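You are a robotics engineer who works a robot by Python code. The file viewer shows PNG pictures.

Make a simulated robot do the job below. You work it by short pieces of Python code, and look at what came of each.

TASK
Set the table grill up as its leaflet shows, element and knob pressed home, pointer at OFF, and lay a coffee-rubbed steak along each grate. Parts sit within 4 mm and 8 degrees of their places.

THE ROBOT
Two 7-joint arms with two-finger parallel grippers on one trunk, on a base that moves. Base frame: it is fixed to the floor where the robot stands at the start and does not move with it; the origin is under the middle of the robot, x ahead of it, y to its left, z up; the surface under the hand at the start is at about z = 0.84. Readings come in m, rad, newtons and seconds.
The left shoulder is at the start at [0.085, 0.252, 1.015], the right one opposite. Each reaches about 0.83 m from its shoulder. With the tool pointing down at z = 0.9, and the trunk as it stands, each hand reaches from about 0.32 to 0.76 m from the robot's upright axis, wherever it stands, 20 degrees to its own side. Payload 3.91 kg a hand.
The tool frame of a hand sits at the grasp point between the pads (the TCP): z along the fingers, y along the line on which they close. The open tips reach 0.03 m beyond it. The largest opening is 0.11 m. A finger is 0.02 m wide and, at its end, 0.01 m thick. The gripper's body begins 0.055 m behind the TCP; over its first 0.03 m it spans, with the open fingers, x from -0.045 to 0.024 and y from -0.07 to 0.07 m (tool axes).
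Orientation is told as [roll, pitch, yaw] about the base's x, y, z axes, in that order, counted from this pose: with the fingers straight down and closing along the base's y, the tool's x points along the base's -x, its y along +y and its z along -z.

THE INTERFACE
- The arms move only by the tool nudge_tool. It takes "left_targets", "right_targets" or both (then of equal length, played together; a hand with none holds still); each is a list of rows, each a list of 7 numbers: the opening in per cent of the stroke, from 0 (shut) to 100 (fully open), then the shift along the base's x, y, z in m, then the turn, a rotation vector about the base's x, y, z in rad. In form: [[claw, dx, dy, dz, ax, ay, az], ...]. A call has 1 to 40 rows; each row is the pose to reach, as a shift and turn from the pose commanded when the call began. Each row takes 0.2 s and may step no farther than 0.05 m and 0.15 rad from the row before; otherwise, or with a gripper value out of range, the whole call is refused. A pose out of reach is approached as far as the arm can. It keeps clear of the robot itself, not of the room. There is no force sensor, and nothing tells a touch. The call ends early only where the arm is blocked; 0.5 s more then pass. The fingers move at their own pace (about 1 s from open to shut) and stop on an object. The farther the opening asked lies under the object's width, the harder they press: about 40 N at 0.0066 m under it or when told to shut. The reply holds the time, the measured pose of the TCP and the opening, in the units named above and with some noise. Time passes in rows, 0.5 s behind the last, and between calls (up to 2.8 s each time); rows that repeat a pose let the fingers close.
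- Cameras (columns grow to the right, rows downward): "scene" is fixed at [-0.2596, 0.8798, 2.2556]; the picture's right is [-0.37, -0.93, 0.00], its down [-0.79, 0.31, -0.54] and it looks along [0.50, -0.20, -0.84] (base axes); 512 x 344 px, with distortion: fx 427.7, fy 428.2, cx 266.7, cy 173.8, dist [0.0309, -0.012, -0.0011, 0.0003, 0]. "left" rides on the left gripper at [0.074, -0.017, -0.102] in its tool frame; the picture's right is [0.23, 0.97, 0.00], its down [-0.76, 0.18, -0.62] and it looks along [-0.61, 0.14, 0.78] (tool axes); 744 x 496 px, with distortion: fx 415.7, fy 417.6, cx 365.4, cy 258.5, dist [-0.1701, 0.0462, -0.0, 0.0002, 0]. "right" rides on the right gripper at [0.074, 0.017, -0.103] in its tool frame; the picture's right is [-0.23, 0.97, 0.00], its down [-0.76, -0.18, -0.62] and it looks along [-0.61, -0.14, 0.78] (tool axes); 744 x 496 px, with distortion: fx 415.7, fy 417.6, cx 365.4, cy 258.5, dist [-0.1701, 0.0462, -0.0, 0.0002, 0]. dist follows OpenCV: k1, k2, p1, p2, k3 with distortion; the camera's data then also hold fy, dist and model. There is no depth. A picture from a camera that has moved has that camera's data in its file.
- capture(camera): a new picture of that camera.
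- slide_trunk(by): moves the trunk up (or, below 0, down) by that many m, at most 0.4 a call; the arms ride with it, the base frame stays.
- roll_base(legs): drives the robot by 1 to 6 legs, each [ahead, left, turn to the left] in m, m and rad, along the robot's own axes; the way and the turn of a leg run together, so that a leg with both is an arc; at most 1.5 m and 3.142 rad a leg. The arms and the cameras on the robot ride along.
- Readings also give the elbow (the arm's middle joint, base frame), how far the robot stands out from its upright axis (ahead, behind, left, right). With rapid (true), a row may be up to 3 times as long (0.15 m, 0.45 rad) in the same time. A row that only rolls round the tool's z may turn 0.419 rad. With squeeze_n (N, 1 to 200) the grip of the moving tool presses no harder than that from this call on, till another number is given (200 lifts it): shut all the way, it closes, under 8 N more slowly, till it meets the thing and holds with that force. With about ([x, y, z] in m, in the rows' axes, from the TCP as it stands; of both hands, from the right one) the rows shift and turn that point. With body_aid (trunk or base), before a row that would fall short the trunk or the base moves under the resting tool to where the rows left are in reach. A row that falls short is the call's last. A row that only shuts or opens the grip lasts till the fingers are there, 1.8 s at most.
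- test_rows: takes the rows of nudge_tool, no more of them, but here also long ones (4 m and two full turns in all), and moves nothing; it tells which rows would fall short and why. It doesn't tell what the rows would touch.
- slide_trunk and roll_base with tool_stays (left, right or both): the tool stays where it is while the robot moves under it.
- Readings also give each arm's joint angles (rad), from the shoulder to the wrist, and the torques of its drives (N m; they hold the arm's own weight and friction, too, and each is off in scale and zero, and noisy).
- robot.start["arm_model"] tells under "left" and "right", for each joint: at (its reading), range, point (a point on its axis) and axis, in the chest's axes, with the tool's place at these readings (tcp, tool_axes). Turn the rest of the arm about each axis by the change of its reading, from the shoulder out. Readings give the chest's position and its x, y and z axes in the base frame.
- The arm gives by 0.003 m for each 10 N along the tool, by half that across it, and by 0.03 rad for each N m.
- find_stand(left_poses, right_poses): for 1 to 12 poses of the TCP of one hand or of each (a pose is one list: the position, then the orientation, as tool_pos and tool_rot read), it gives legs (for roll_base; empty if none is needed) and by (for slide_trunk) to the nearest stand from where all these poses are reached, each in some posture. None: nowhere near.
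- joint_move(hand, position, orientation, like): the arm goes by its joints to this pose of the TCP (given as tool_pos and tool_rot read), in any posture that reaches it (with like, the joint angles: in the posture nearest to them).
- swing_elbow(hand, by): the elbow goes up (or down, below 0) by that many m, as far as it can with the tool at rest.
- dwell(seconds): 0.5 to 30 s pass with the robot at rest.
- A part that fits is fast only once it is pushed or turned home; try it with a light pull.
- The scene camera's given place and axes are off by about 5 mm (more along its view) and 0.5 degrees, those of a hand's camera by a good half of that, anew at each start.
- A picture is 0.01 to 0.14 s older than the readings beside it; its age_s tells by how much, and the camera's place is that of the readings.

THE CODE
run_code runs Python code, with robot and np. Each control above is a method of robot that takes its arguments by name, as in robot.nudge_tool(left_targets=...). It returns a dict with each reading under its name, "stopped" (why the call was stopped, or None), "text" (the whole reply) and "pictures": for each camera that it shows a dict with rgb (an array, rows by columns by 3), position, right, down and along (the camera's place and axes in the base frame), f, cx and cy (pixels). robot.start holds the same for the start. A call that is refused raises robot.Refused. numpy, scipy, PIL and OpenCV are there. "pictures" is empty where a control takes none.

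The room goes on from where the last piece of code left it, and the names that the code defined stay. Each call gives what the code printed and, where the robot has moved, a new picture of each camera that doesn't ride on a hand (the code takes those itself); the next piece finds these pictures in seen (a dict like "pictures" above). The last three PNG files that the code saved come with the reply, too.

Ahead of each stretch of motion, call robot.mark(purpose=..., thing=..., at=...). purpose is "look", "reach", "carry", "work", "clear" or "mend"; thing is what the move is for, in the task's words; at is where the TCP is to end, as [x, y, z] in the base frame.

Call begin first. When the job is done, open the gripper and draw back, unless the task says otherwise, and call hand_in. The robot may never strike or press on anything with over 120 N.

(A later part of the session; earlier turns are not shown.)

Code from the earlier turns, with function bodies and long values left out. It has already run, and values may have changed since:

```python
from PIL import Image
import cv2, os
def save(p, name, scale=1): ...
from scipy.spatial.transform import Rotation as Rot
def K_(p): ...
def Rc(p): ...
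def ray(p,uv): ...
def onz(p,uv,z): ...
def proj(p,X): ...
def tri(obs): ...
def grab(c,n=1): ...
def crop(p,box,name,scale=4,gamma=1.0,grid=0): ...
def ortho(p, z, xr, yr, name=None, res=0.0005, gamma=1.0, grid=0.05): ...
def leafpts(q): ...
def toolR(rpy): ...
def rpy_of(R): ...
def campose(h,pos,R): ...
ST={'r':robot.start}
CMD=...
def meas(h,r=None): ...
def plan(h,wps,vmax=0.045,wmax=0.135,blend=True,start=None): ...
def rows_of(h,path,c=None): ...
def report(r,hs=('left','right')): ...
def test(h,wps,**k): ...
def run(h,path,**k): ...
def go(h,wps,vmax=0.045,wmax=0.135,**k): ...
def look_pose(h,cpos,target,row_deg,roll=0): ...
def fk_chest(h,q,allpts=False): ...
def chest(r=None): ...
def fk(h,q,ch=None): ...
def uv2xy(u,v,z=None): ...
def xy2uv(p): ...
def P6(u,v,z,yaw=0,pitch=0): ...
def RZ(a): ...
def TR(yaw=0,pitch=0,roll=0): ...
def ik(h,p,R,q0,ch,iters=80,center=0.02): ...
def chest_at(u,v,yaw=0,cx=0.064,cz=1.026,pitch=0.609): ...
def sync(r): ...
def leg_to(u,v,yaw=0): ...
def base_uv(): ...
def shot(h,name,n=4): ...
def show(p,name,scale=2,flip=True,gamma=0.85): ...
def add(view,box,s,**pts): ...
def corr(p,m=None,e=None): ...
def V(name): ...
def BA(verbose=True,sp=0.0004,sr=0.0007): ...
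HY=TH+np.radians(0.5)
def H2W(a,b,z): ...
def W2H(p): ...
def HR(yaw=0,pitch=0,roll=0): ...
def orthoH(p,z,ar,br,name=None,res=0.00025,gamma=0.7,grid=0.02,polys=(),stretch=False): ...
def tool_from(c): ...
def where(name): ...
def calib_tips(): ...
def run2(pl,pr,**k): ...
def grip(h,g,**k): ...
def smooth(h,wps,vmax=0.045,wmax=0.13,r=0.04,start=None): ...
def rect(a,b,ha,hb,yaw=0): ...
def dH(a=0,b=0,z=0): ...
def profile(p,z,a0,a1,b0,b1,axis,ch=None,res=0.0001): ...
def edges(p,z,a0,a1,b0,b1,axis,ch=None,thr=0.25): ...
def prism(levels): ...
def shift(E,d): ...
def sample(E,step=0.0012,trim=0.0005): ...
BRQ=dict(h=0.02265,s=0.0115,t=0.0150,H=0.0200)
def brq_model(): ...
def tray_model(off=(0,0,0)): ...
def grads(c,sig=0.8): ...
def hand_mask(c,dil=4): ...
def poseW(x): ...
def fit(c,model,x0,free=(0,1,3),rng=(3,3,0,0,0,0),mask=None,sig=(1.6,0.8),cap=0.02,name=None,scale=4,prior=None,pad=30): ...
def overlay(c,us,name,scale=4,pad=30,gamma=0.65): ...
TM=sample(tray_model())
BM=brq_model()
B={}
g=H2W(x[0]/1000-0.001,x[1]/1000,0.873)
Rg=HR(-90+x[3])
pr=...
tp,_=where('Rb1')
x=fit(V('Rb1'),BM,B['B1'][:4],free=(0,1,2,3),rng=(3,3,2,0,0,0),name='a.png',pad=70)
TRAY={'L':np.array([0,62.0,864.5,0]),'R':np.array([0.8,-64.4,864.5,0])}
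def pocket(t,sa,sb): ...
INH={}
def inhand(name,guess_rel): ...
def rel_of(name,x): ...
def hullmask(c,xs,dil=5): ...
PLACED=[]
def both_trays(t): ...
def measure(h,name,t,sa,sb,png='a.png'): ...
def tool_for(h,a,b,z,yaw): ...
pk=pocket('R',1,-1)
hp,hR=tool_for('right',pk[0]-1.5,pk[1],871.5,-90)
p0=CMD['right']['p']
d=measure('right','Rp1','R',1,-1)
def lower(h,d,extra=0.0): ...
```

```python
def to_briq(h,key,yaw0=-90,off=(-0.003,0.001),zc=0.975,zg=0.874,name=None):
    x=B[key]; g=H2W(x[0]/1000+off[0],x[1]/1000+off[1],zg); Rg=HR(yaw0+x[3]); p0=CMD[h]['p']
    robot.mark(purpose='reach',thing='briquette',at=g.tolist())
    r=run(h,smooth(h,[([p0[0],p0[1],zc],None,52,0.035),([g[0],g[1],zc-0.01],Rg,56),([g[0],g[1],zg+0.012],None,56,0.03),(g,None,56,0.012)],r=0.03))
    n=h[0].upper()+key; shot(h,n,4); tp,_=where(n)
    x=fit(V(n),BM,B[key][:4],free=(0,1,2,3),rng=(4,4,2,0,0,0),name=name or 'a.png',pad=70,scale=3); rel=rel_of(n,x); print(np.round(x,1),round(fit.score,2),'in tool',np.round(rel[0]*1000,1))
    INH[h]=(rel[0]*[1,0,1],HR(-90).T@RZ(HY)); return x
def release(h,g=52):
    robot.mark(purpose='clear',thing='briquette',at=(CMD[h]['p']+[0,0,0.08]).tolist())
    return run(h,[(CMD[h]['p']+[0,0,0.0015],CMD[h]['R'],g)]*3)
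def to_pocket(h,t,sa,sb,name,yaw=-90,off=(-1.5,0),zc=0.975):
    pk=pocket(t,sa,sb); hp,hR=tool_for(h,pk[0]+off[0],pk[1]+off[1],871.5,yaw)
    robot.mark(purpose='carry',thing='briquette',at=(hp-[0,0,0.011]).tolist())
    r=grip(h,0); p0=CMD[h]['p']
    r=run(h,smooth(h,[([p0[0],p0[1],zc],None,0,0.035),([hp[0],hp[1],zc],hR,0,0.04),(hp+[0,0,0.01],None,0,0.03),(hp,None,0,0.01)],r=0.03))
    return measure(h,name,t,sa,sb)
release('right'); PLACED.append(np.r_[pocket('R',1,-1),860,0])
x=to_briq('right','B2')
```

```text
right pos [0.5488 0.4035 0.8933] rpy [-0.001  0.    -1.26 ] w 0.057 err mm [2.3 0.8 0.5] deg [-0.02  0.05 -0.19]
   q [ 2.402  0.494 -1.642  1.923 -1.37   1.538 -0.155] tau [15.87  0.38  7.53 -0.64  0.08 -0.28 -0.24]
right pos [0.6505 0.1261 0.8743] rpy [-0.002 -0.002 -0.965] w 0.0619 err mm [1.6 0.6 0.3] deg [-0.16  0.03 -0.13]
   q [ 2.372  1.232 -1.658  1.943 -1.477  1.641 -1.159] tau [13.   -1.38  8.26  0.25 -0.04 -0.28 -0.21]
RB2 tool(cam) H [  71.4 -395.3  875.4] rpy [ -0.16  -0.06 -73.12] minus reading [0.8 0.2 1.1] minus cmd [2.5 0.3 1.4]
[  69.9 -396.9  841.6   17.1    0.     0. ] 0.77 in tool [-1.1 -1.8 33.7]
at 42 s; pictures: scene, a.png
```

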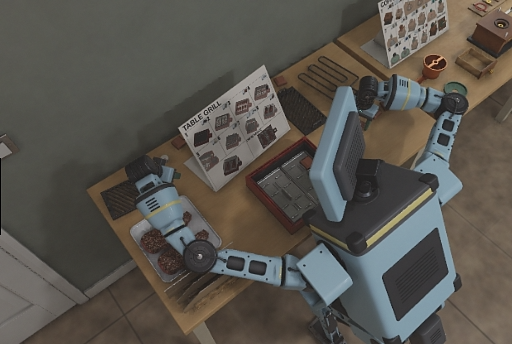

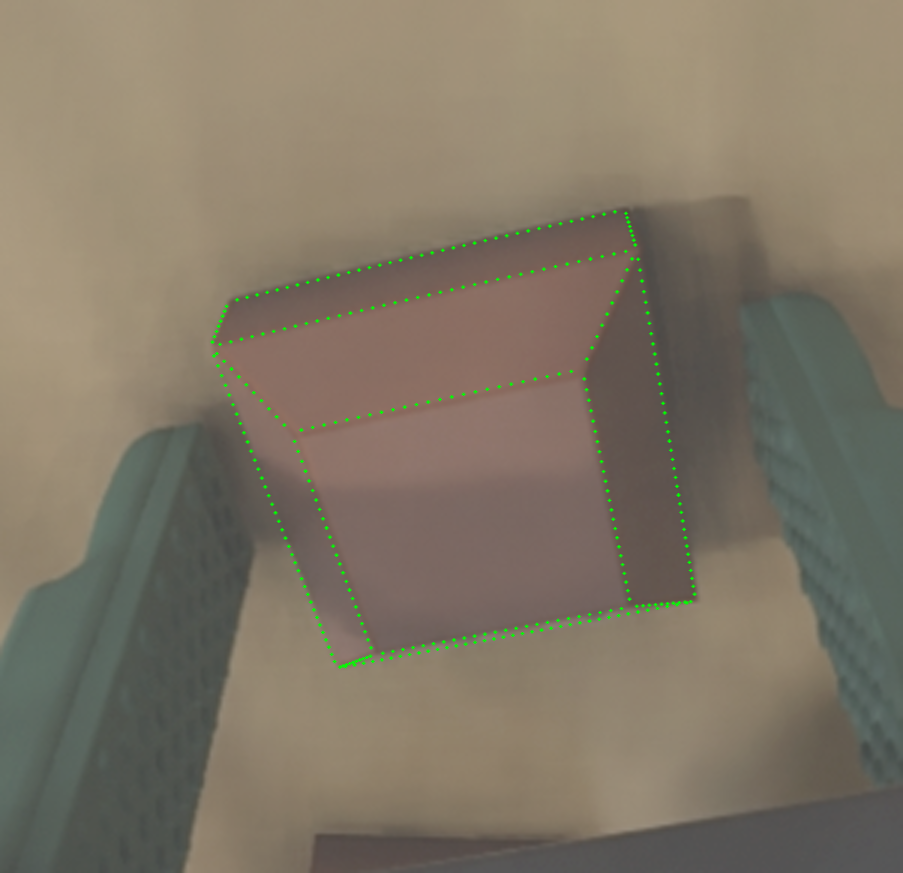

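```python
d=to_pocket('right','R',-1,-1,'Rp2')
def check_placed(name,png='b.png'):
    c=V(name); us=[]
    for x0 in PLACED:
        uv=proj(c,H2W(x0[0]/1000,x0[1]/1000,0.87)); cc=(H2W(x0[0]/1000,x0[1]/1000,0.87)-c['position'])@Rc(c).T
        if not(cc[2]>0 and np.hypot(cc[0],cc[1])<1.3*cc[2] and 20<uv[0]<724 and 10<uv[1]<340): continue
        try: x=fit(c,BM,x0,free=(0,1,2,3,4,5),rng=(3,3,2,0,0,0),prior=np.array([9,9,5,9,9,9]))
        except Exception as e: continue
        print('placed',np.round(x0[:2],1),'->',np.round(x,1),'s%.2f'%fit.score,len(fit.uv)); us.append(fit.uv)
    if us: overlay(c,us,png,4,30)
check_placed('Rp2')
```

```text
right pos [0.6509 0.125  0.8739] rpy [-0.002 -0.002 -0.965] w 0.0447 err mm [ 2.  -0.5 -0.1] deg [-0.16  0.03 -0.13]
   q [ 2.374  1.232 -1.656  1.943 -1.475  1.642 -1.161] tau [12.31 -2.64  8.61  0.22 -0.09 -0.25 -0.16]
right pos [0.4356 0.3714 0.9042] rpy [ 0.001 -0.003 -1.254] w 0.0447 err mm [ 1.  -1.3 -1. ] deg [-0.15 -0.11  0.15]
   q [ 2.536  0.501 -1.627  2.292 -1.258  1.457  0.182] tau [13.57  0.77  7.15 -1.45 -0.16 -0.4  -0.16]
briq [-55.9 -95.2 872.    0.1   1.1  -0.1] s0.65 tray [ -1.  -63.5 863.7  -0.2] s0.93 
 to go (a,b,z,yaw) [ -3.1   0.9 -12.3  -0.4] inhand [-0.4  0.1 34. ]
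placed [ 58.7 -95.4] -> [ 57.4 -95.3 860.5  -0.5   0.6   0.7] s0.83 315
at 46 s; pictures: scene, a.png, b.png
```

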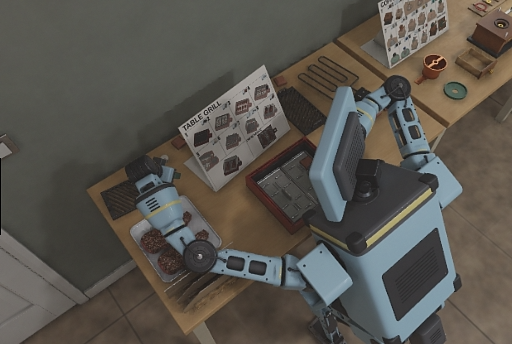

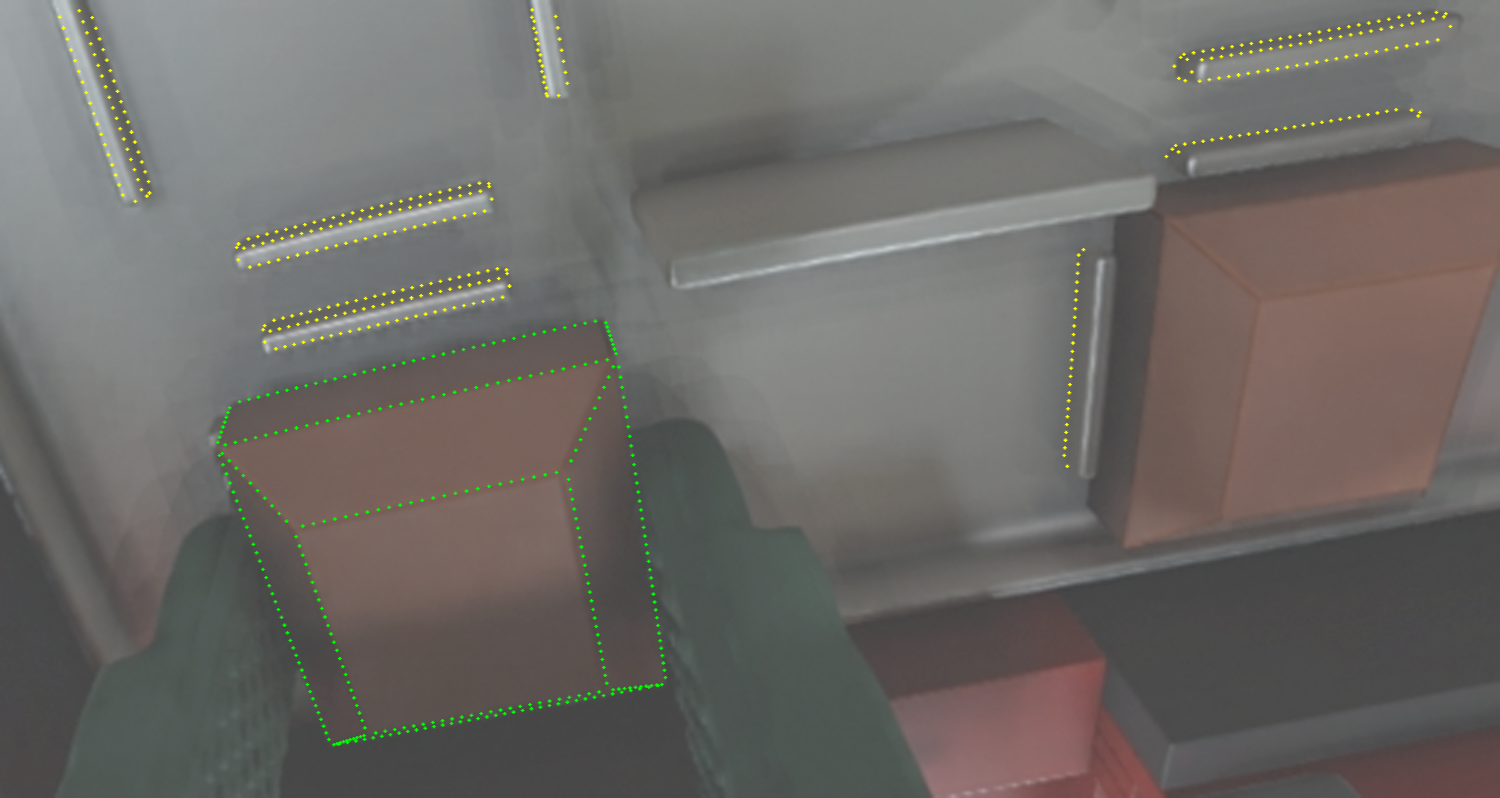

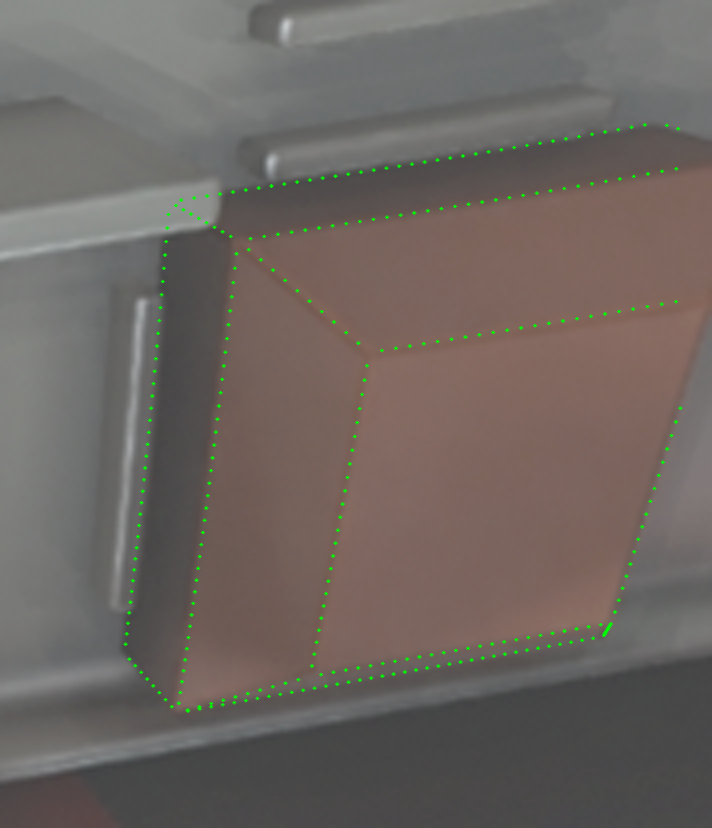

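```python
def seated(d): return d[2]>-2.8 and abs(d[0])<1.9 and abs(d[1])<1.9
r=lower('right',d,0.3)
d2=measure('right','Rq2','R',-1,-1,'b.png')
if seated(d2):
    release('right'); PLACED.append(np.r_[pocket('R',-1,-1),860,0])
    x=to_briq('right','B3',off=(-0.004,0.001))
```

```text
right pos [0.433  0.3724 0.8928] rpy [ 0.001 -0.003 -1.254] w 0.0447 err mm [ 1.6 -0.2  0.2] deg [-0.15 -0.11  0.15]
   q [ 2.519  0.494 -1.642  2.306 -1.288  1.443  0.201] tau [12.37  0.36  6.54 -1.26 -0.02 -0.53 -0.18]
briq [-59.3 -95.3 861.    0.2   1.9  -0.2] s0.62 tray [ -1.1 -64.5 866.6  -0.7] s0.78 
 to go (a,b,z,yaw) [-0.1  0.5  1.6 -0.9] inhand [-0.2  0.  34.5]
right pos [0.4334 0.372  0.8927] rpy [ 0.001 -0.001 -1.254] w 0.057 err mm [ 2.  -0.6 -1.4] deg [-0.04 -0.07  0.15]
   q [ 2.517  0.496 -1.642  2.306 -1.288  1.445  0.199] tau [13.98 -0.04  7.12 -1.37 -0.11 -0.27 -0.08]
right pos [0.683  0.0332 0.8742] rpy [-0.002  0.003 -1.242] w 0.0623 err mm [ 2.5 -0.8  0.2] deg [ 0.13  0.16 -0.15]
   q [ 2.344  1.356 -1.623  1.761 -1.513  1.674 -1.187] tau [12.06 -1.55  8.66  0.59 -0.1  -0.35 -0.1 ]
RB3 tool(cam) H [  74.3 -493.7  874.1] rpy [ -0.1    0.02 -89.11] minus reading [ 1.6  0.2 -0.1] minus cmd [ 3.7 -1.4  0.1]
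[  73.3 -493.   840.3    1.1    0.     0. ] 0.7 in tool [ 0.7 -1.  33.8]
at 51 s; pictures: scene, b.png, a.png
```

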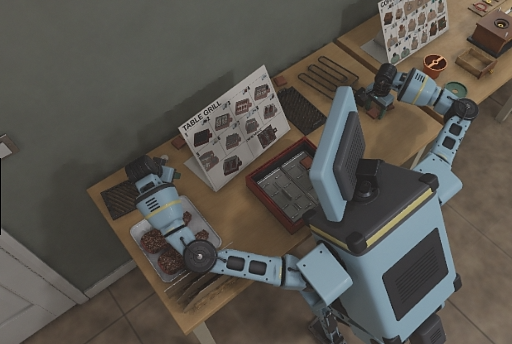

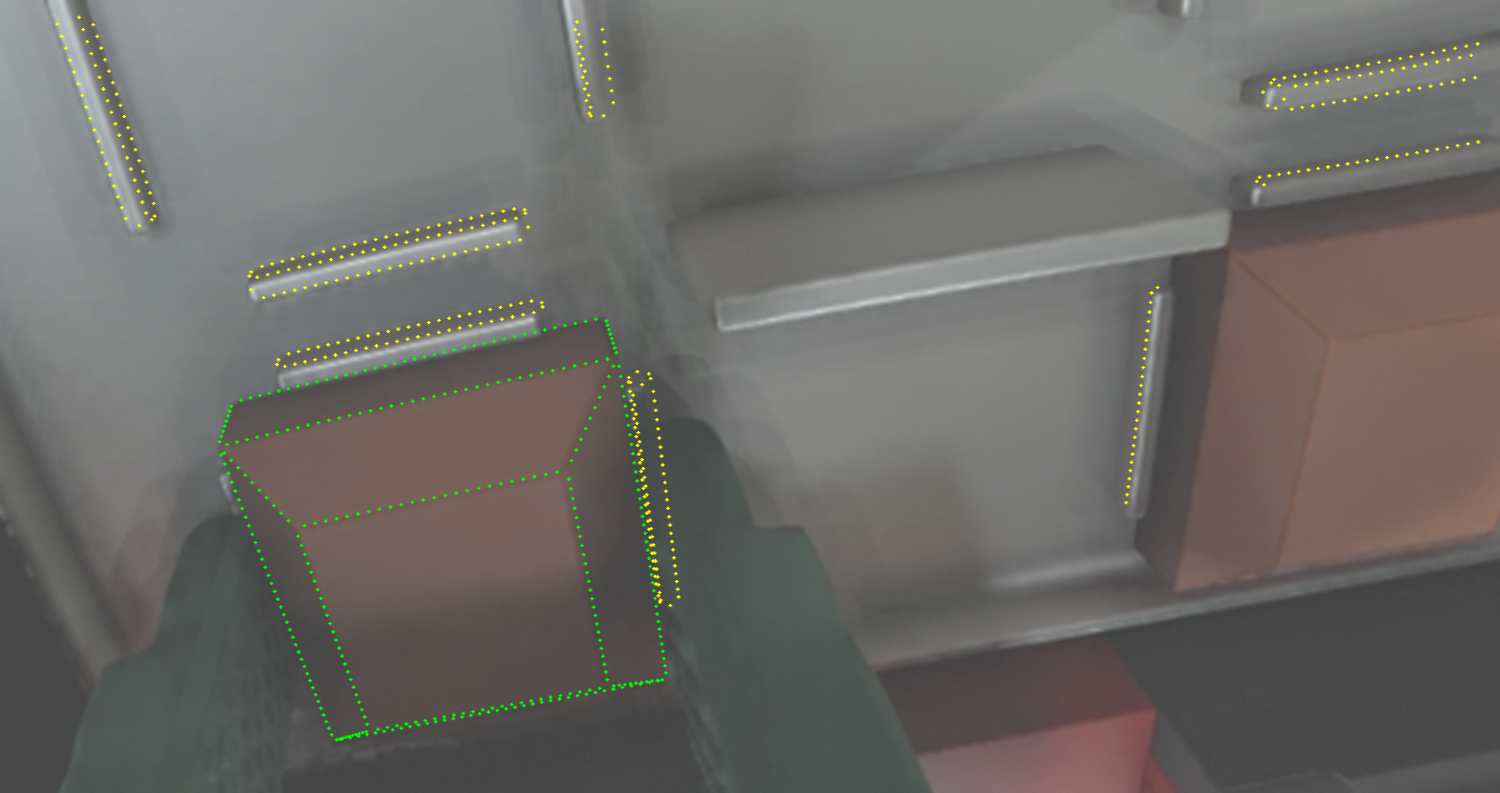

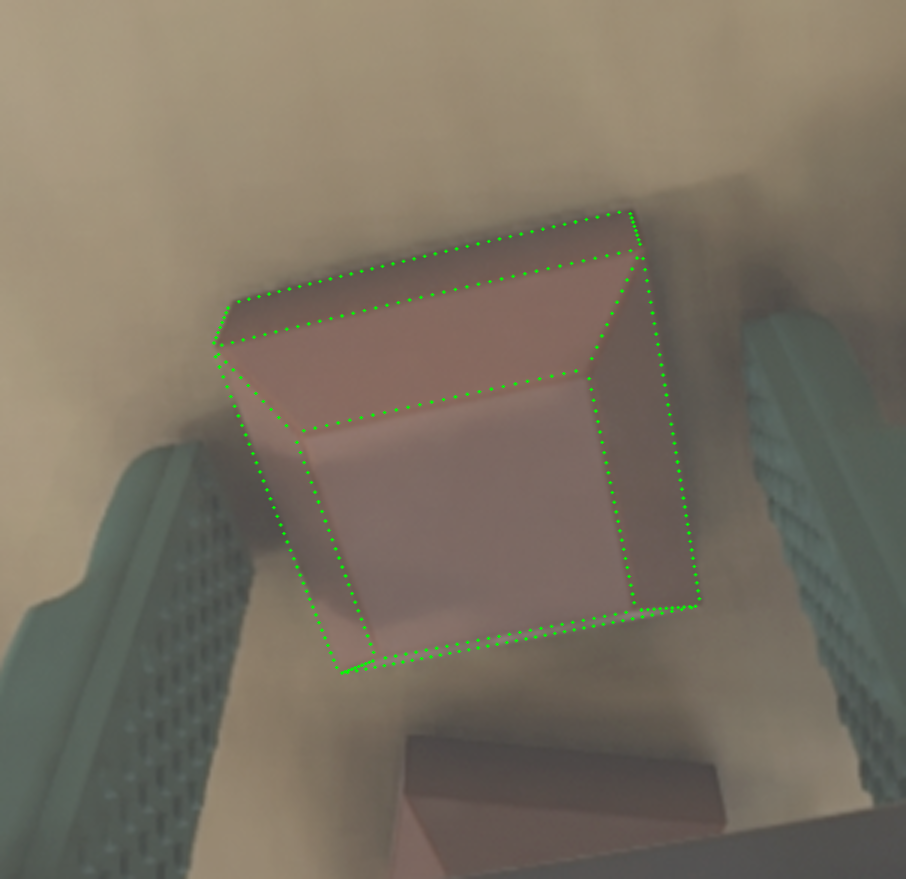

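```python
_shot=shot
def shot(h,name,n=4):
    p=_shot(h,name,n)
    if h!='scene': p['op']=ST['r'][h+'_gripper_width']
    return p
_hm=hand_mask
def hand_mask(c,dil=4):
    m=_hm(c,dil)
    if 'op' in c:
        tp,tR=tool_from(c); mm=np.zeros(m.shape,np.uint8); o=c['op']/2+0.0006
        for s in (1,-1):
            for zs,th,w in (((0.0305,0.0),0.0115,0.0100),((0.004,-0.055),0.018,0.0115)):
                P=np.array([[x,s*y,z] for x in (w,-w) for y in (o,o+th) for z in zs])
                cv2.fillConvexPoly(mm,cv2.convexHull(np.round(proj(c,P@tR.T+tp)).astype(np.int32)),1)
        m=m|(cv2.dilate(mm,np.ones((5,5),np.uint8))>0)
    return m
d=to_pocket('right','R',1,1,'Rp3',off=(-2.5,0))
check_placed('Rp3')
```

```text
right pos [0.6831 0.0335 0.8742] rpy [-0.001  0.001 -1.239] w 0.045 err mm [ 2.6 -0.5  0.2] deg [0.04 0.07 0.02]
   q [ 2.344  1.356 -1.621  1.759 -1.513  1.674 -1.19 ] tau [11.71 -1.81  8.26  0.05 -0.04 -0.28 -0.16]
right pos [0.528  0.4662 0.9065] rpy [ 0.004  0.002 -1.259] w 0.045 err mm [2.8 0.8 1.2] deg [ 0.18 -0.18 -0.14]
   q [ 2.447  0.298 -1.628  1.792 -1.319  1.534 -0.094] tau [17.79  1.56  8.53 -0.83 -0.14 -0.39 -0.08]
briq [ 59.1 -33.4 874.6  -0.1  -0.1  -0.7] s0.80 tray [  0.1 -64.8 863.3  -0.1] s0.85 
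 to go (a,b,z,yaw) [ -1.1  -0.5 -15.3  -0. ] inhand [ 0.4  0.1 32.8]
placed [ 58.7 -95.4] -> [ 56.3 -98.5 860.7   0.2  -4.8  -1.1] s0.77 181
placed [-57.1 -95.4] -> [-55.1 -91.2 862.1   1.7   3.7  -1.5] s0.74 146
at 56 s; pictures: scene, a.png, b.png
```

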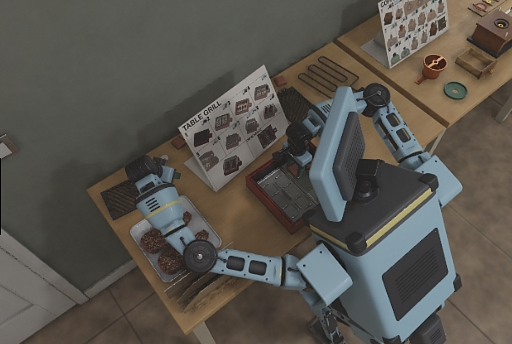

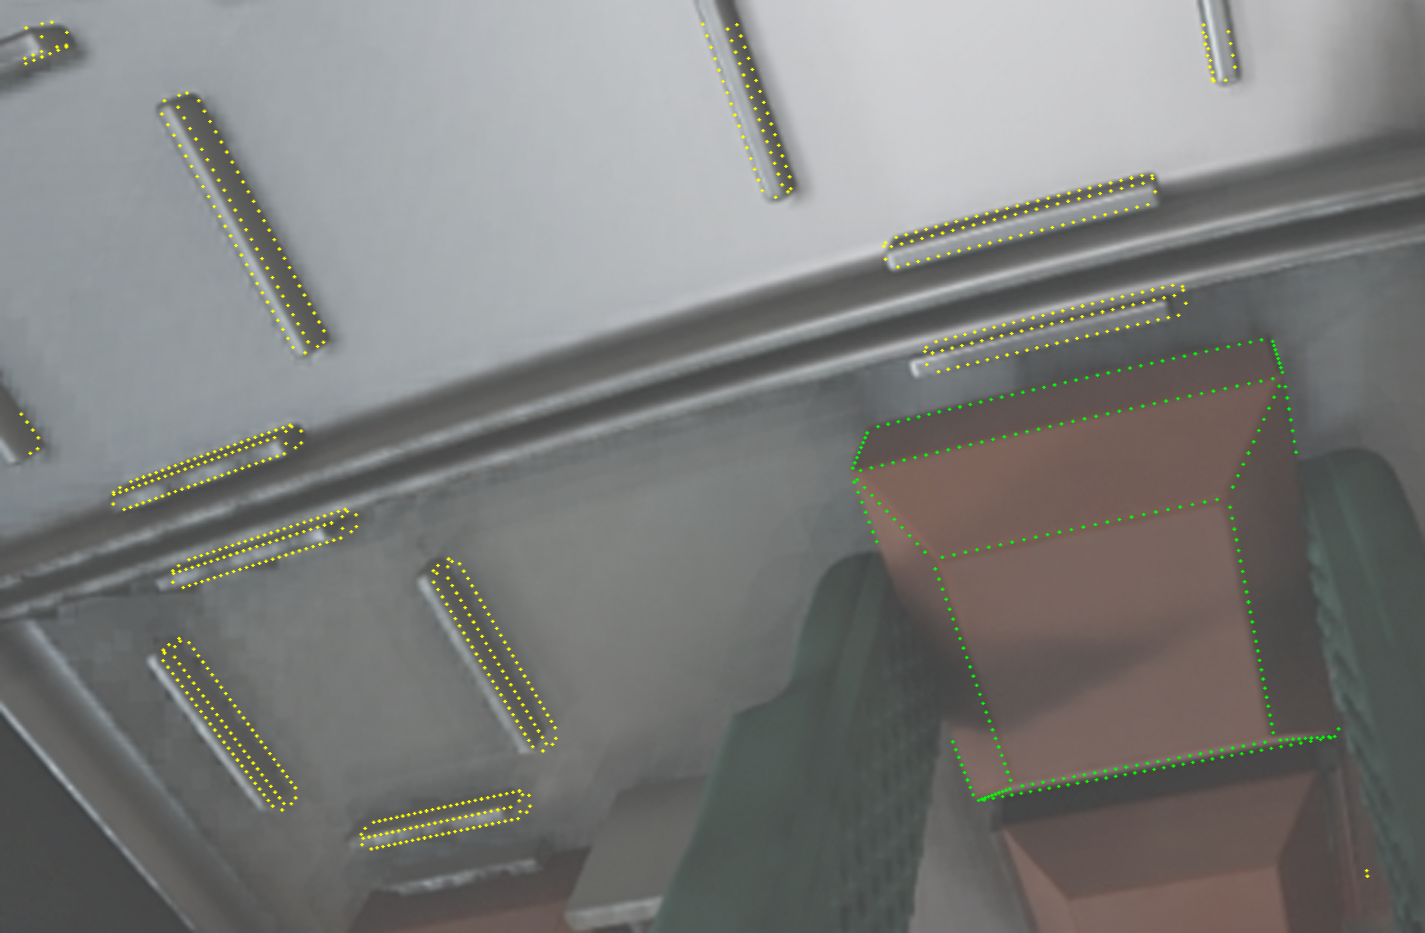

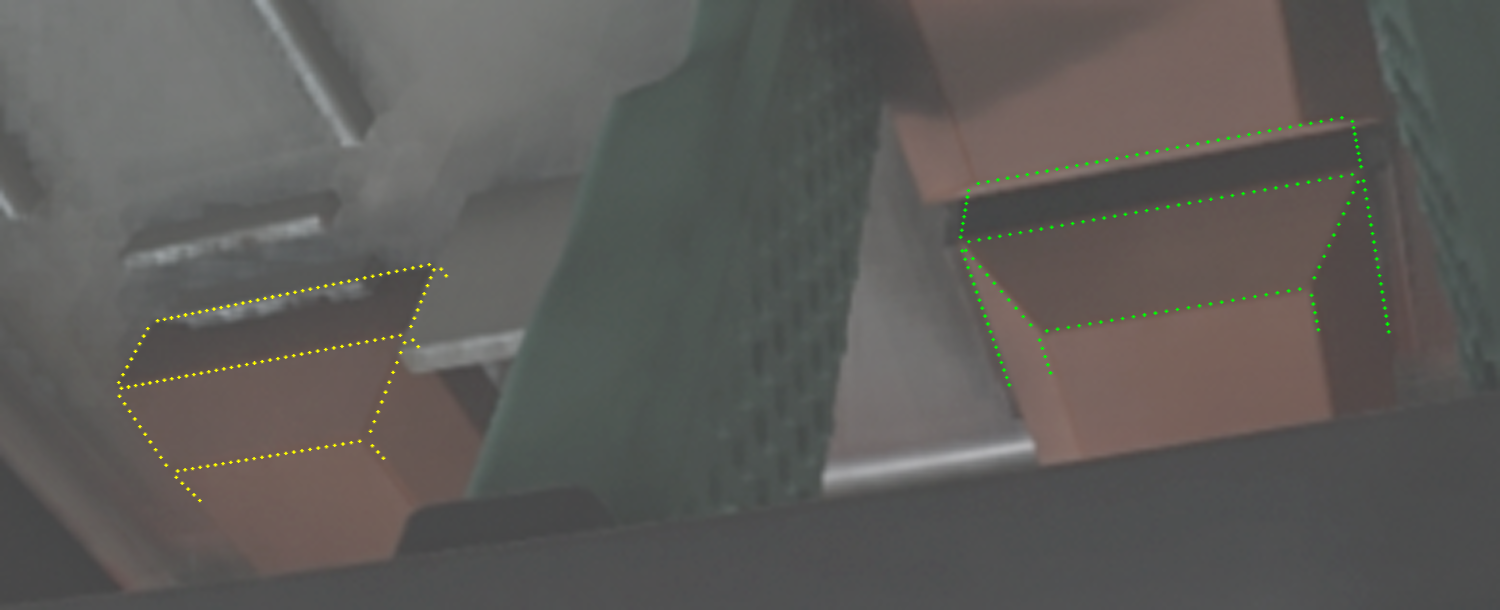

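```python
c=V('Rp3'); xb,_=inhand('Rp3',INH['right']); mk=hullmask(c,[xb]+PLACED,3)
xl=fit(c,TM,TRAY['L'],free=(0,1,2,3),rng=(3,3,3,0,0,0),mask=mk); ul=fit.uv; print(xl,fit.score)
xr=fit(c,TM,(-1,-64.8,xl[2],0),free=(0,1,3),rng=(3,3,0,0,0,0),mask=mk); ur=fit.uv; print(xr,fit.score)
overlay(c,[ul,ur],'a.png',3)
```

```text
[  0.7602  61.3005 862.4514  -0.1622   0.       0.    ] 0.930625504640156
[ -1.9163 -63.978  862.4514  -0.0325   0.       0.    ] 0.8586018573613746
at 56 s; pictures: a.png
```

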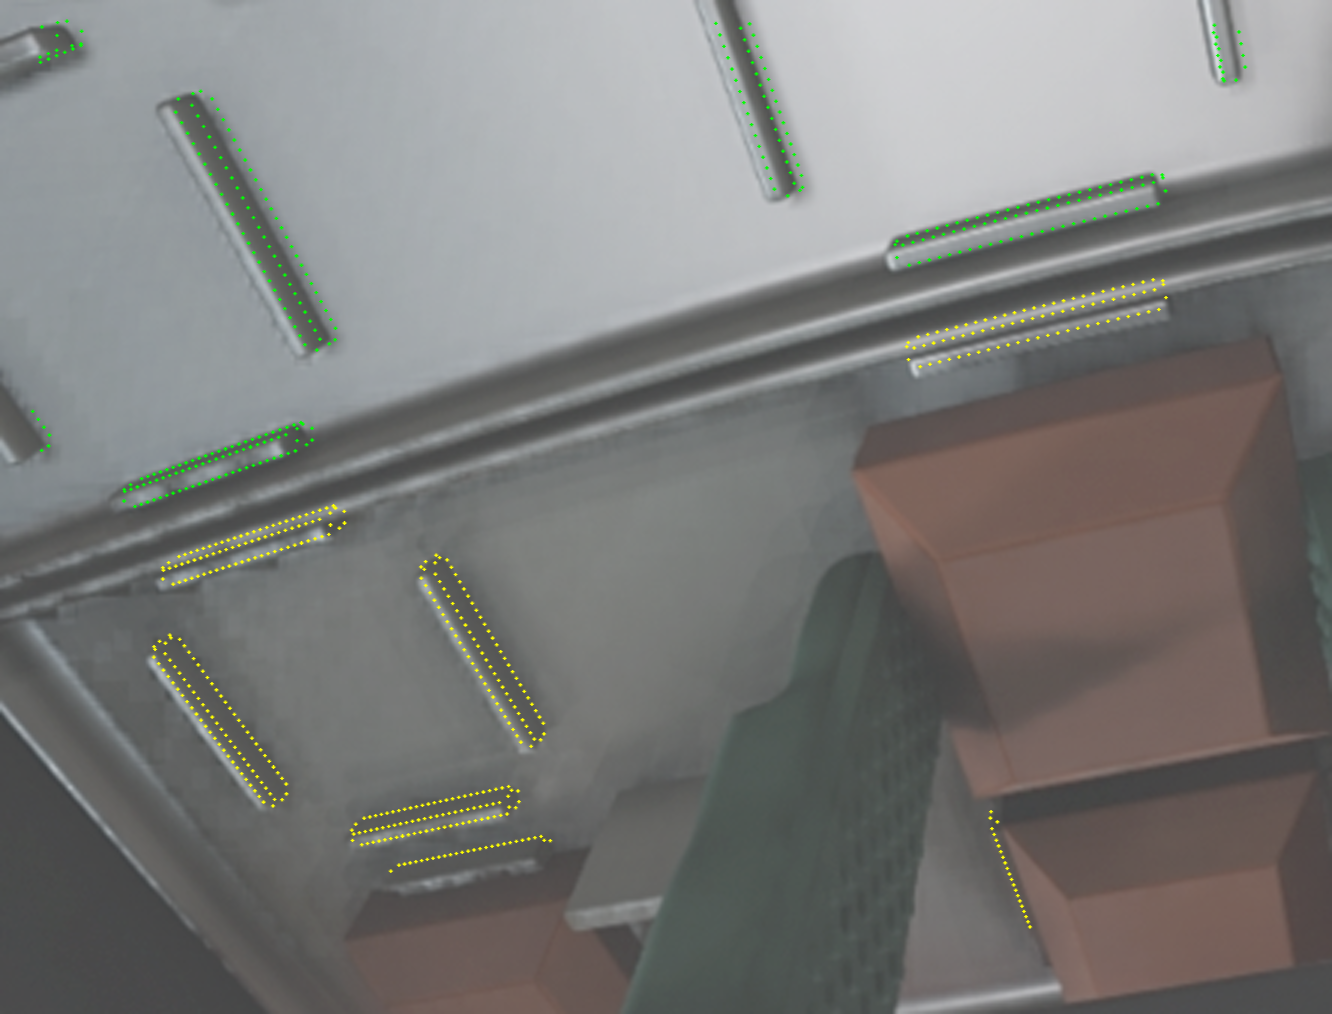

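```python
TRAY['R'][:2]=[-1.2,-64.4]
r=lower('right',np.array([-2.9,-0.1,-15.3,0]),0.2)
d2=measure('right','Rq3','R',1,1,'b.png')
if seated(d2):
    release('right'); PLACED.append(np.r_[pocket('R',1,1),860,0])
    x=to_briq('right','B4',off=(-0.004,0.001))
```

```text
right pos [0.5255 0.4643 0.8947] rpy [ 0.001  0.001 -1.257] w 0.045 err mm [ 3.1 -0.1  4.9] deg [ 0.07 -0.04 -0.02]
   q [ 2.423  0.302 -1.653  1.812 -1.344  1.506 -0.084] tau [14.46  0.55  6.53 -0.66 -0.24 -0.44 -0.11]
briq [ 56.6 -32.5 863.1   0.4   0.4  -1.5] s0.77 tray [ -1.8 -63.  862.7  -0.1] s0.88 
 to go (a,b,z,yaw) [-0.4  0.5 -4.5 -0.5] inhand [ 1.   0.3 32. ]
at 57 s; pictures: scene, b.png
```

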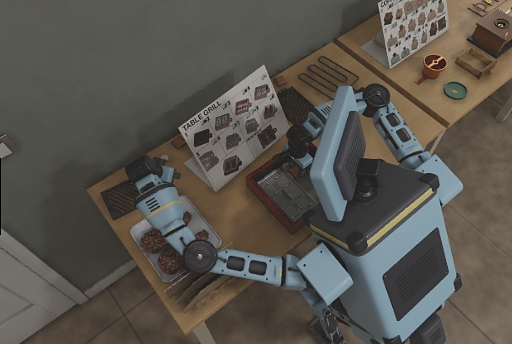

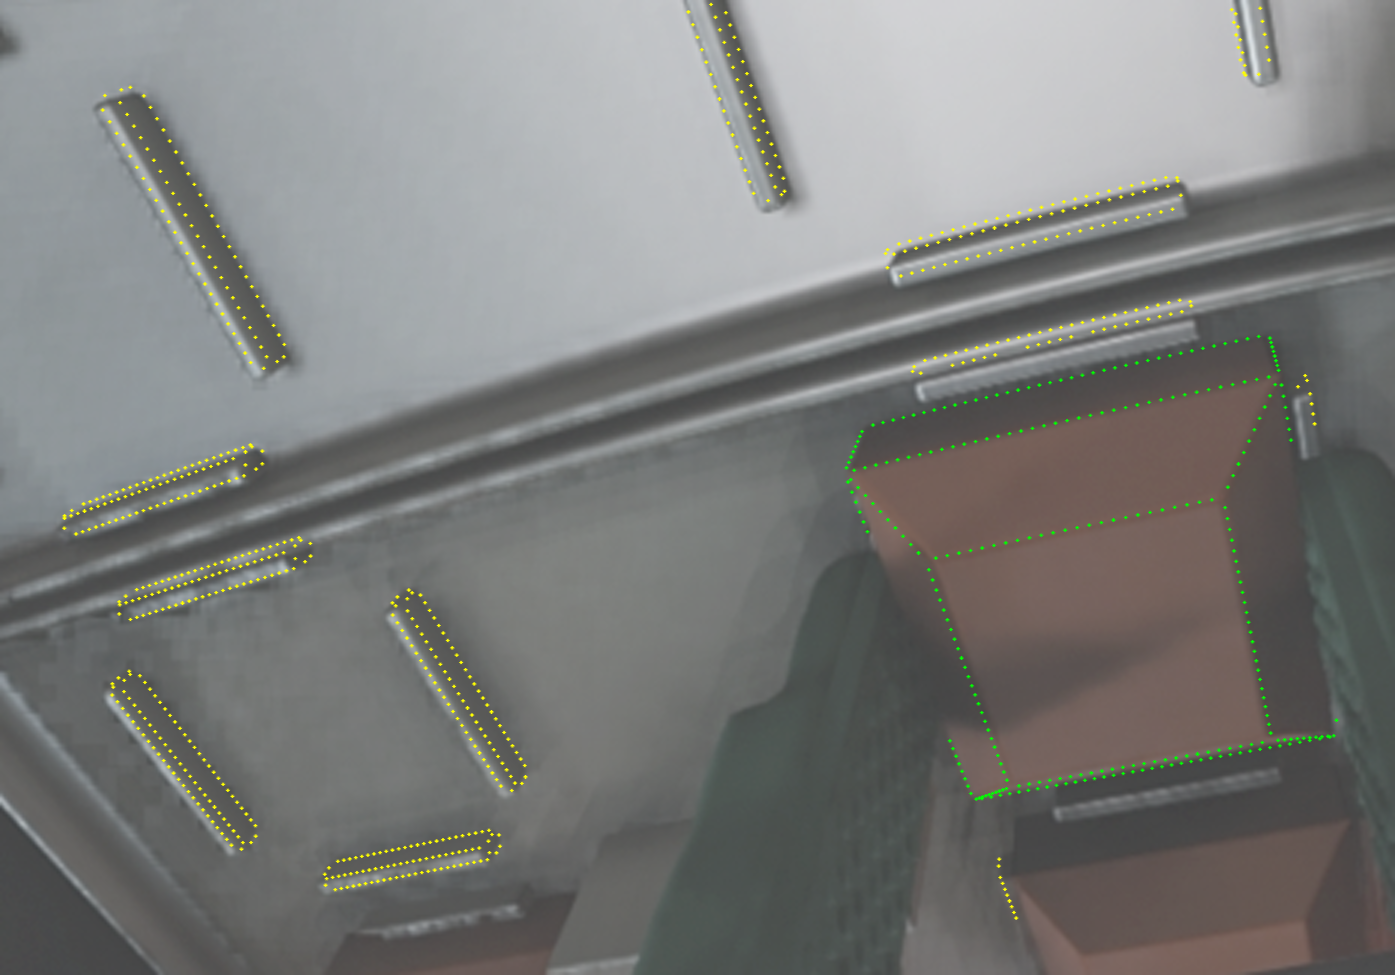

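```python
where('Rq1'); where('Rq2'); where('Rq3')
c=V('Rq3'); xb,_=inhand('Rq3',INH['right'])
ims=[orthoH(c,0.8635,(-0.10,0.10),(-0.08,0.05),res=0.00016,grid=0.01,polys=[rect(xb[0]/1000,xb[1]/1000,.023,.023,xb[3])])]
c=V('Rq1'); xb,_=inhand('Rq1',(np.array([.0036,0,.0338]),INH['right'][1]))
ims.append(orthoH(c,0.8635,(-0.10,0.10),(-0.14,-0.02),res=0.00016,grid=0.01,polys=[rect(xb[0]/1000,xb[1]/1000,.023,.023,xb[3])]))
Image.fromarray(np.hstack(ims)).save('a.png')
```

```text
Rq1 tool(cam) H [  60.3 -100.7  895.2] rpy [  0.03  -0.17 -90.03] minus reading [ 0.9 -0.3  1.9] minus cmd [  7.  -66.5   5.3]
Rq2 tool(cam) H [-59.4 -94.9 895.5] rpy [  0.05  -0.24 -89.78] minus reading [ 0.8 -0.9  2.7] minus cmd [-112.7  -60.7    5.7]
Rq3 tool(cam) H [ 56.2 -33.5 895.2] rpy [  0.13   0.03 -90.04] minus reading [0.  1.7 0.5] minus cmd [2.9 0.6 5.3]
at 57 s; pictures: a.png
```

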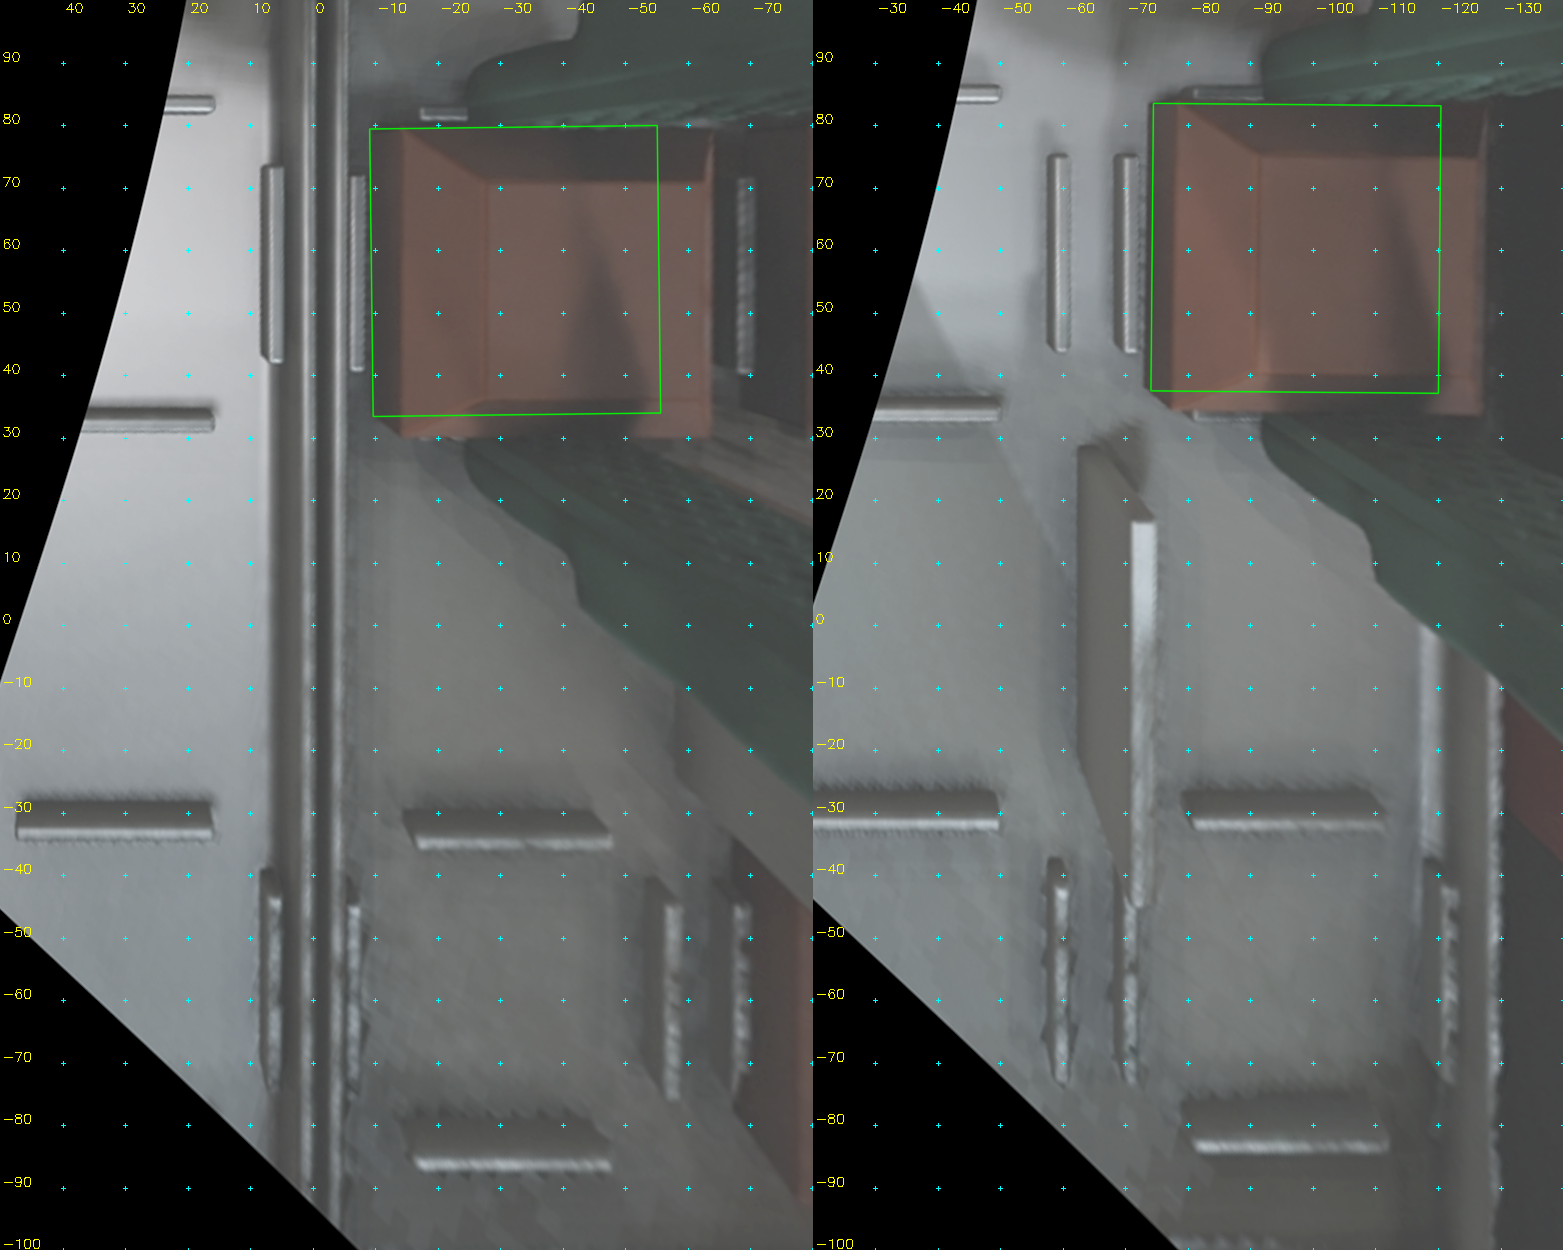

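```python
def release(h,g=52):
    tp,_=tool_from(V(LAST[h])) if h in LAST else (None,None)
    up=max(0.001,meas(h)[0][2]-CMD[h]['p'][2]-0.0005)
    robot.mark(purpose='clear',thing='briquette',at=(CMD[h]['p']+[0,0,0.08]).tolist())
    p=CMD[h]['p']+[0,0,up]
    return run(h,[(p,CMD[h]['R'],0)]*(1 if up>0.0025 else 0)+[(p,CMD[h]['R'],g)]*3)
LAST={}
def tray_model(off=(0,0,0)):
    E=[]
    for sa in (1,-1):
        for sb in (1,-1):
            for a in (0.0324,0.0834): E+=shift(prism([(0.0012,0.0157,-0.004),(0.0012,0.0157,0)]),np.array([sa*a,sb*0.031,0])+off)
            E+=shift(prism([(0.0157,0.0012,-0.004),(0.0157,0.0012,0)]),np.array([sa*0.0579,sb*0.0054,0])+off)
            E+=[e for e in shift(prism([(0.0157,0.0012,-0.004),(0.0157,0.0012,0)]),np.array([sa*0.0579,sb*0.0566,0])+off) if min(e[0][2],e[1][2])>off[2]-1e-4]
    return E
TM=sample(tray_model()); TRAY['R'][:2]=[-1.5,-64.2]
release('right'); PLACED.append(np.r_[pocket('R',1,1),860,0])
x=to_briq('right','B4',off=(-0.004,0.001),zg=0.876)
```

```text
right pos [0.5247 0.4654 0.8958] rpy [-0.001 -0.001 -1.257] w 0.0571 err mm [2.3 1.  1.6] deg [-0.07  0.04 -0.02]
   q [ 2.424  0.302 -1.651  1.812 -1.342  1.51  -0.084] tau [17.91  1.78  8.19 -1.07 -0.07 -0.31 -0.11]
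right pos [ 0.6991 -0.0387  0.8757] rpy [-0.006 -0.004 -1.585] w 0.0619 err mm [ 0.8  1.5 -0.3] deg [-0.22  0.35 -0.08]
   q [ 2.358  1.414 -1.644  1.588 -1.543  1.682 -1.075] tau [11.03 -1.75  8.74  0.56 -0.08 -0.32 -0.08]
RB4 tool(cam) H [  67.  -568.4  876.8] rpy [  -0.32   -0.34 -108.74] minus reading [ 1.2 -1.2  1.1] minus cmd [2.4 0.  0.8]
[  66.1 -568.2  839.8  -19.7    0.     0. ] 0.69 in tool [ 0.1 -0.8 37. ]
at 62 s; pictures: scene, a.png
```

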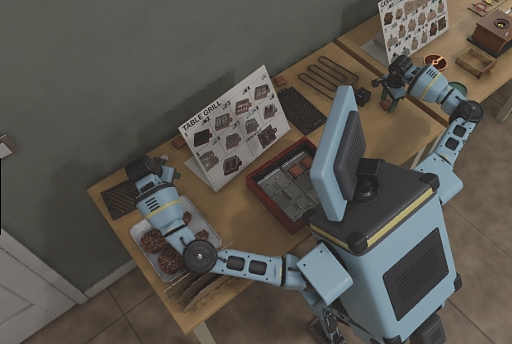

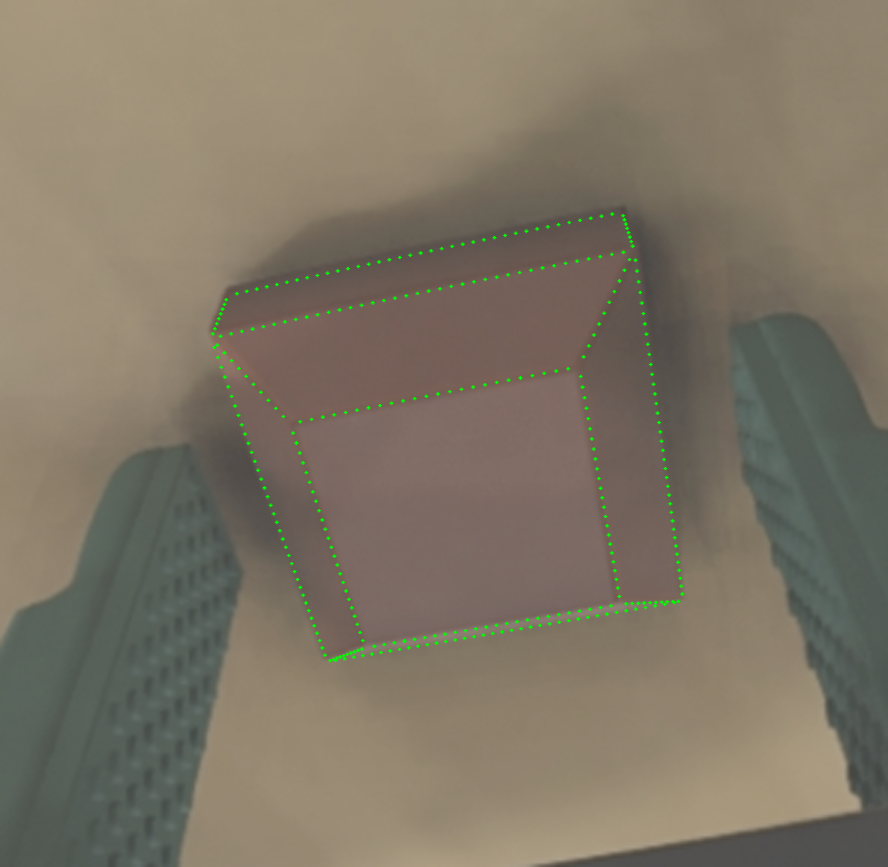

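```python
d=to_pocket('right','R',-1,1,'Rp4',off=(-2.5,0))
check_placed('Rp4')
```

```text
right pos [ 0.699  -0.039   0.8757] rpy [-0.002  0.004 -1.584] w 0.0452 err mm [ 0.7  1.2 -0.3] deg [ 0.23  0.11 -0.02]
   q [ 2.356  1.419 -1.642  1.59  -1.538  1.679 -1.079] tau [10.96 -2.33  8.65  0.81 -0.06 -0.34 -0.09]
right pos [0.4146 0.4291 0.908 ] rpy [ 0.001 -0.001 -1.26 ] w 0.0452 err mm [ 2.  -0.5 -0.5] deg [-0.04 -0.07 -0.19]
   q [ 2.538  0.3   -1.621  2.166 -1.251  1.428  0.258] tau [14.13  1.09  7.15 -2.03 -0.19 -0.4  -0.14]
briq [-59.2 -33.  874.5  -1.2   1.7   0. ] s0.76 tray [  0.6 -63.8 865.8  -0.2] s0.85 
 to go (a,b,z,yaw) [  2.    0.4 -12.6   1.1] inhand [ 1.6  0.  36. ]
placed [ 58.7 -95.4] -> [ 56.7 -96.7 860.6  -0.7  -0.5   1.1] s0.84 218
placed [-57.1 -95.4] -> [-59.2 -97.1 861.1   0.1  -4.1   2.1] s0.54 179
placed [ 56.4 -33.2] -> [ 55.6 -33.8 860.9  -0.1   0.6   1.9] s0.82 322
at 68 s; pictures: scene, a.png, b.png
```

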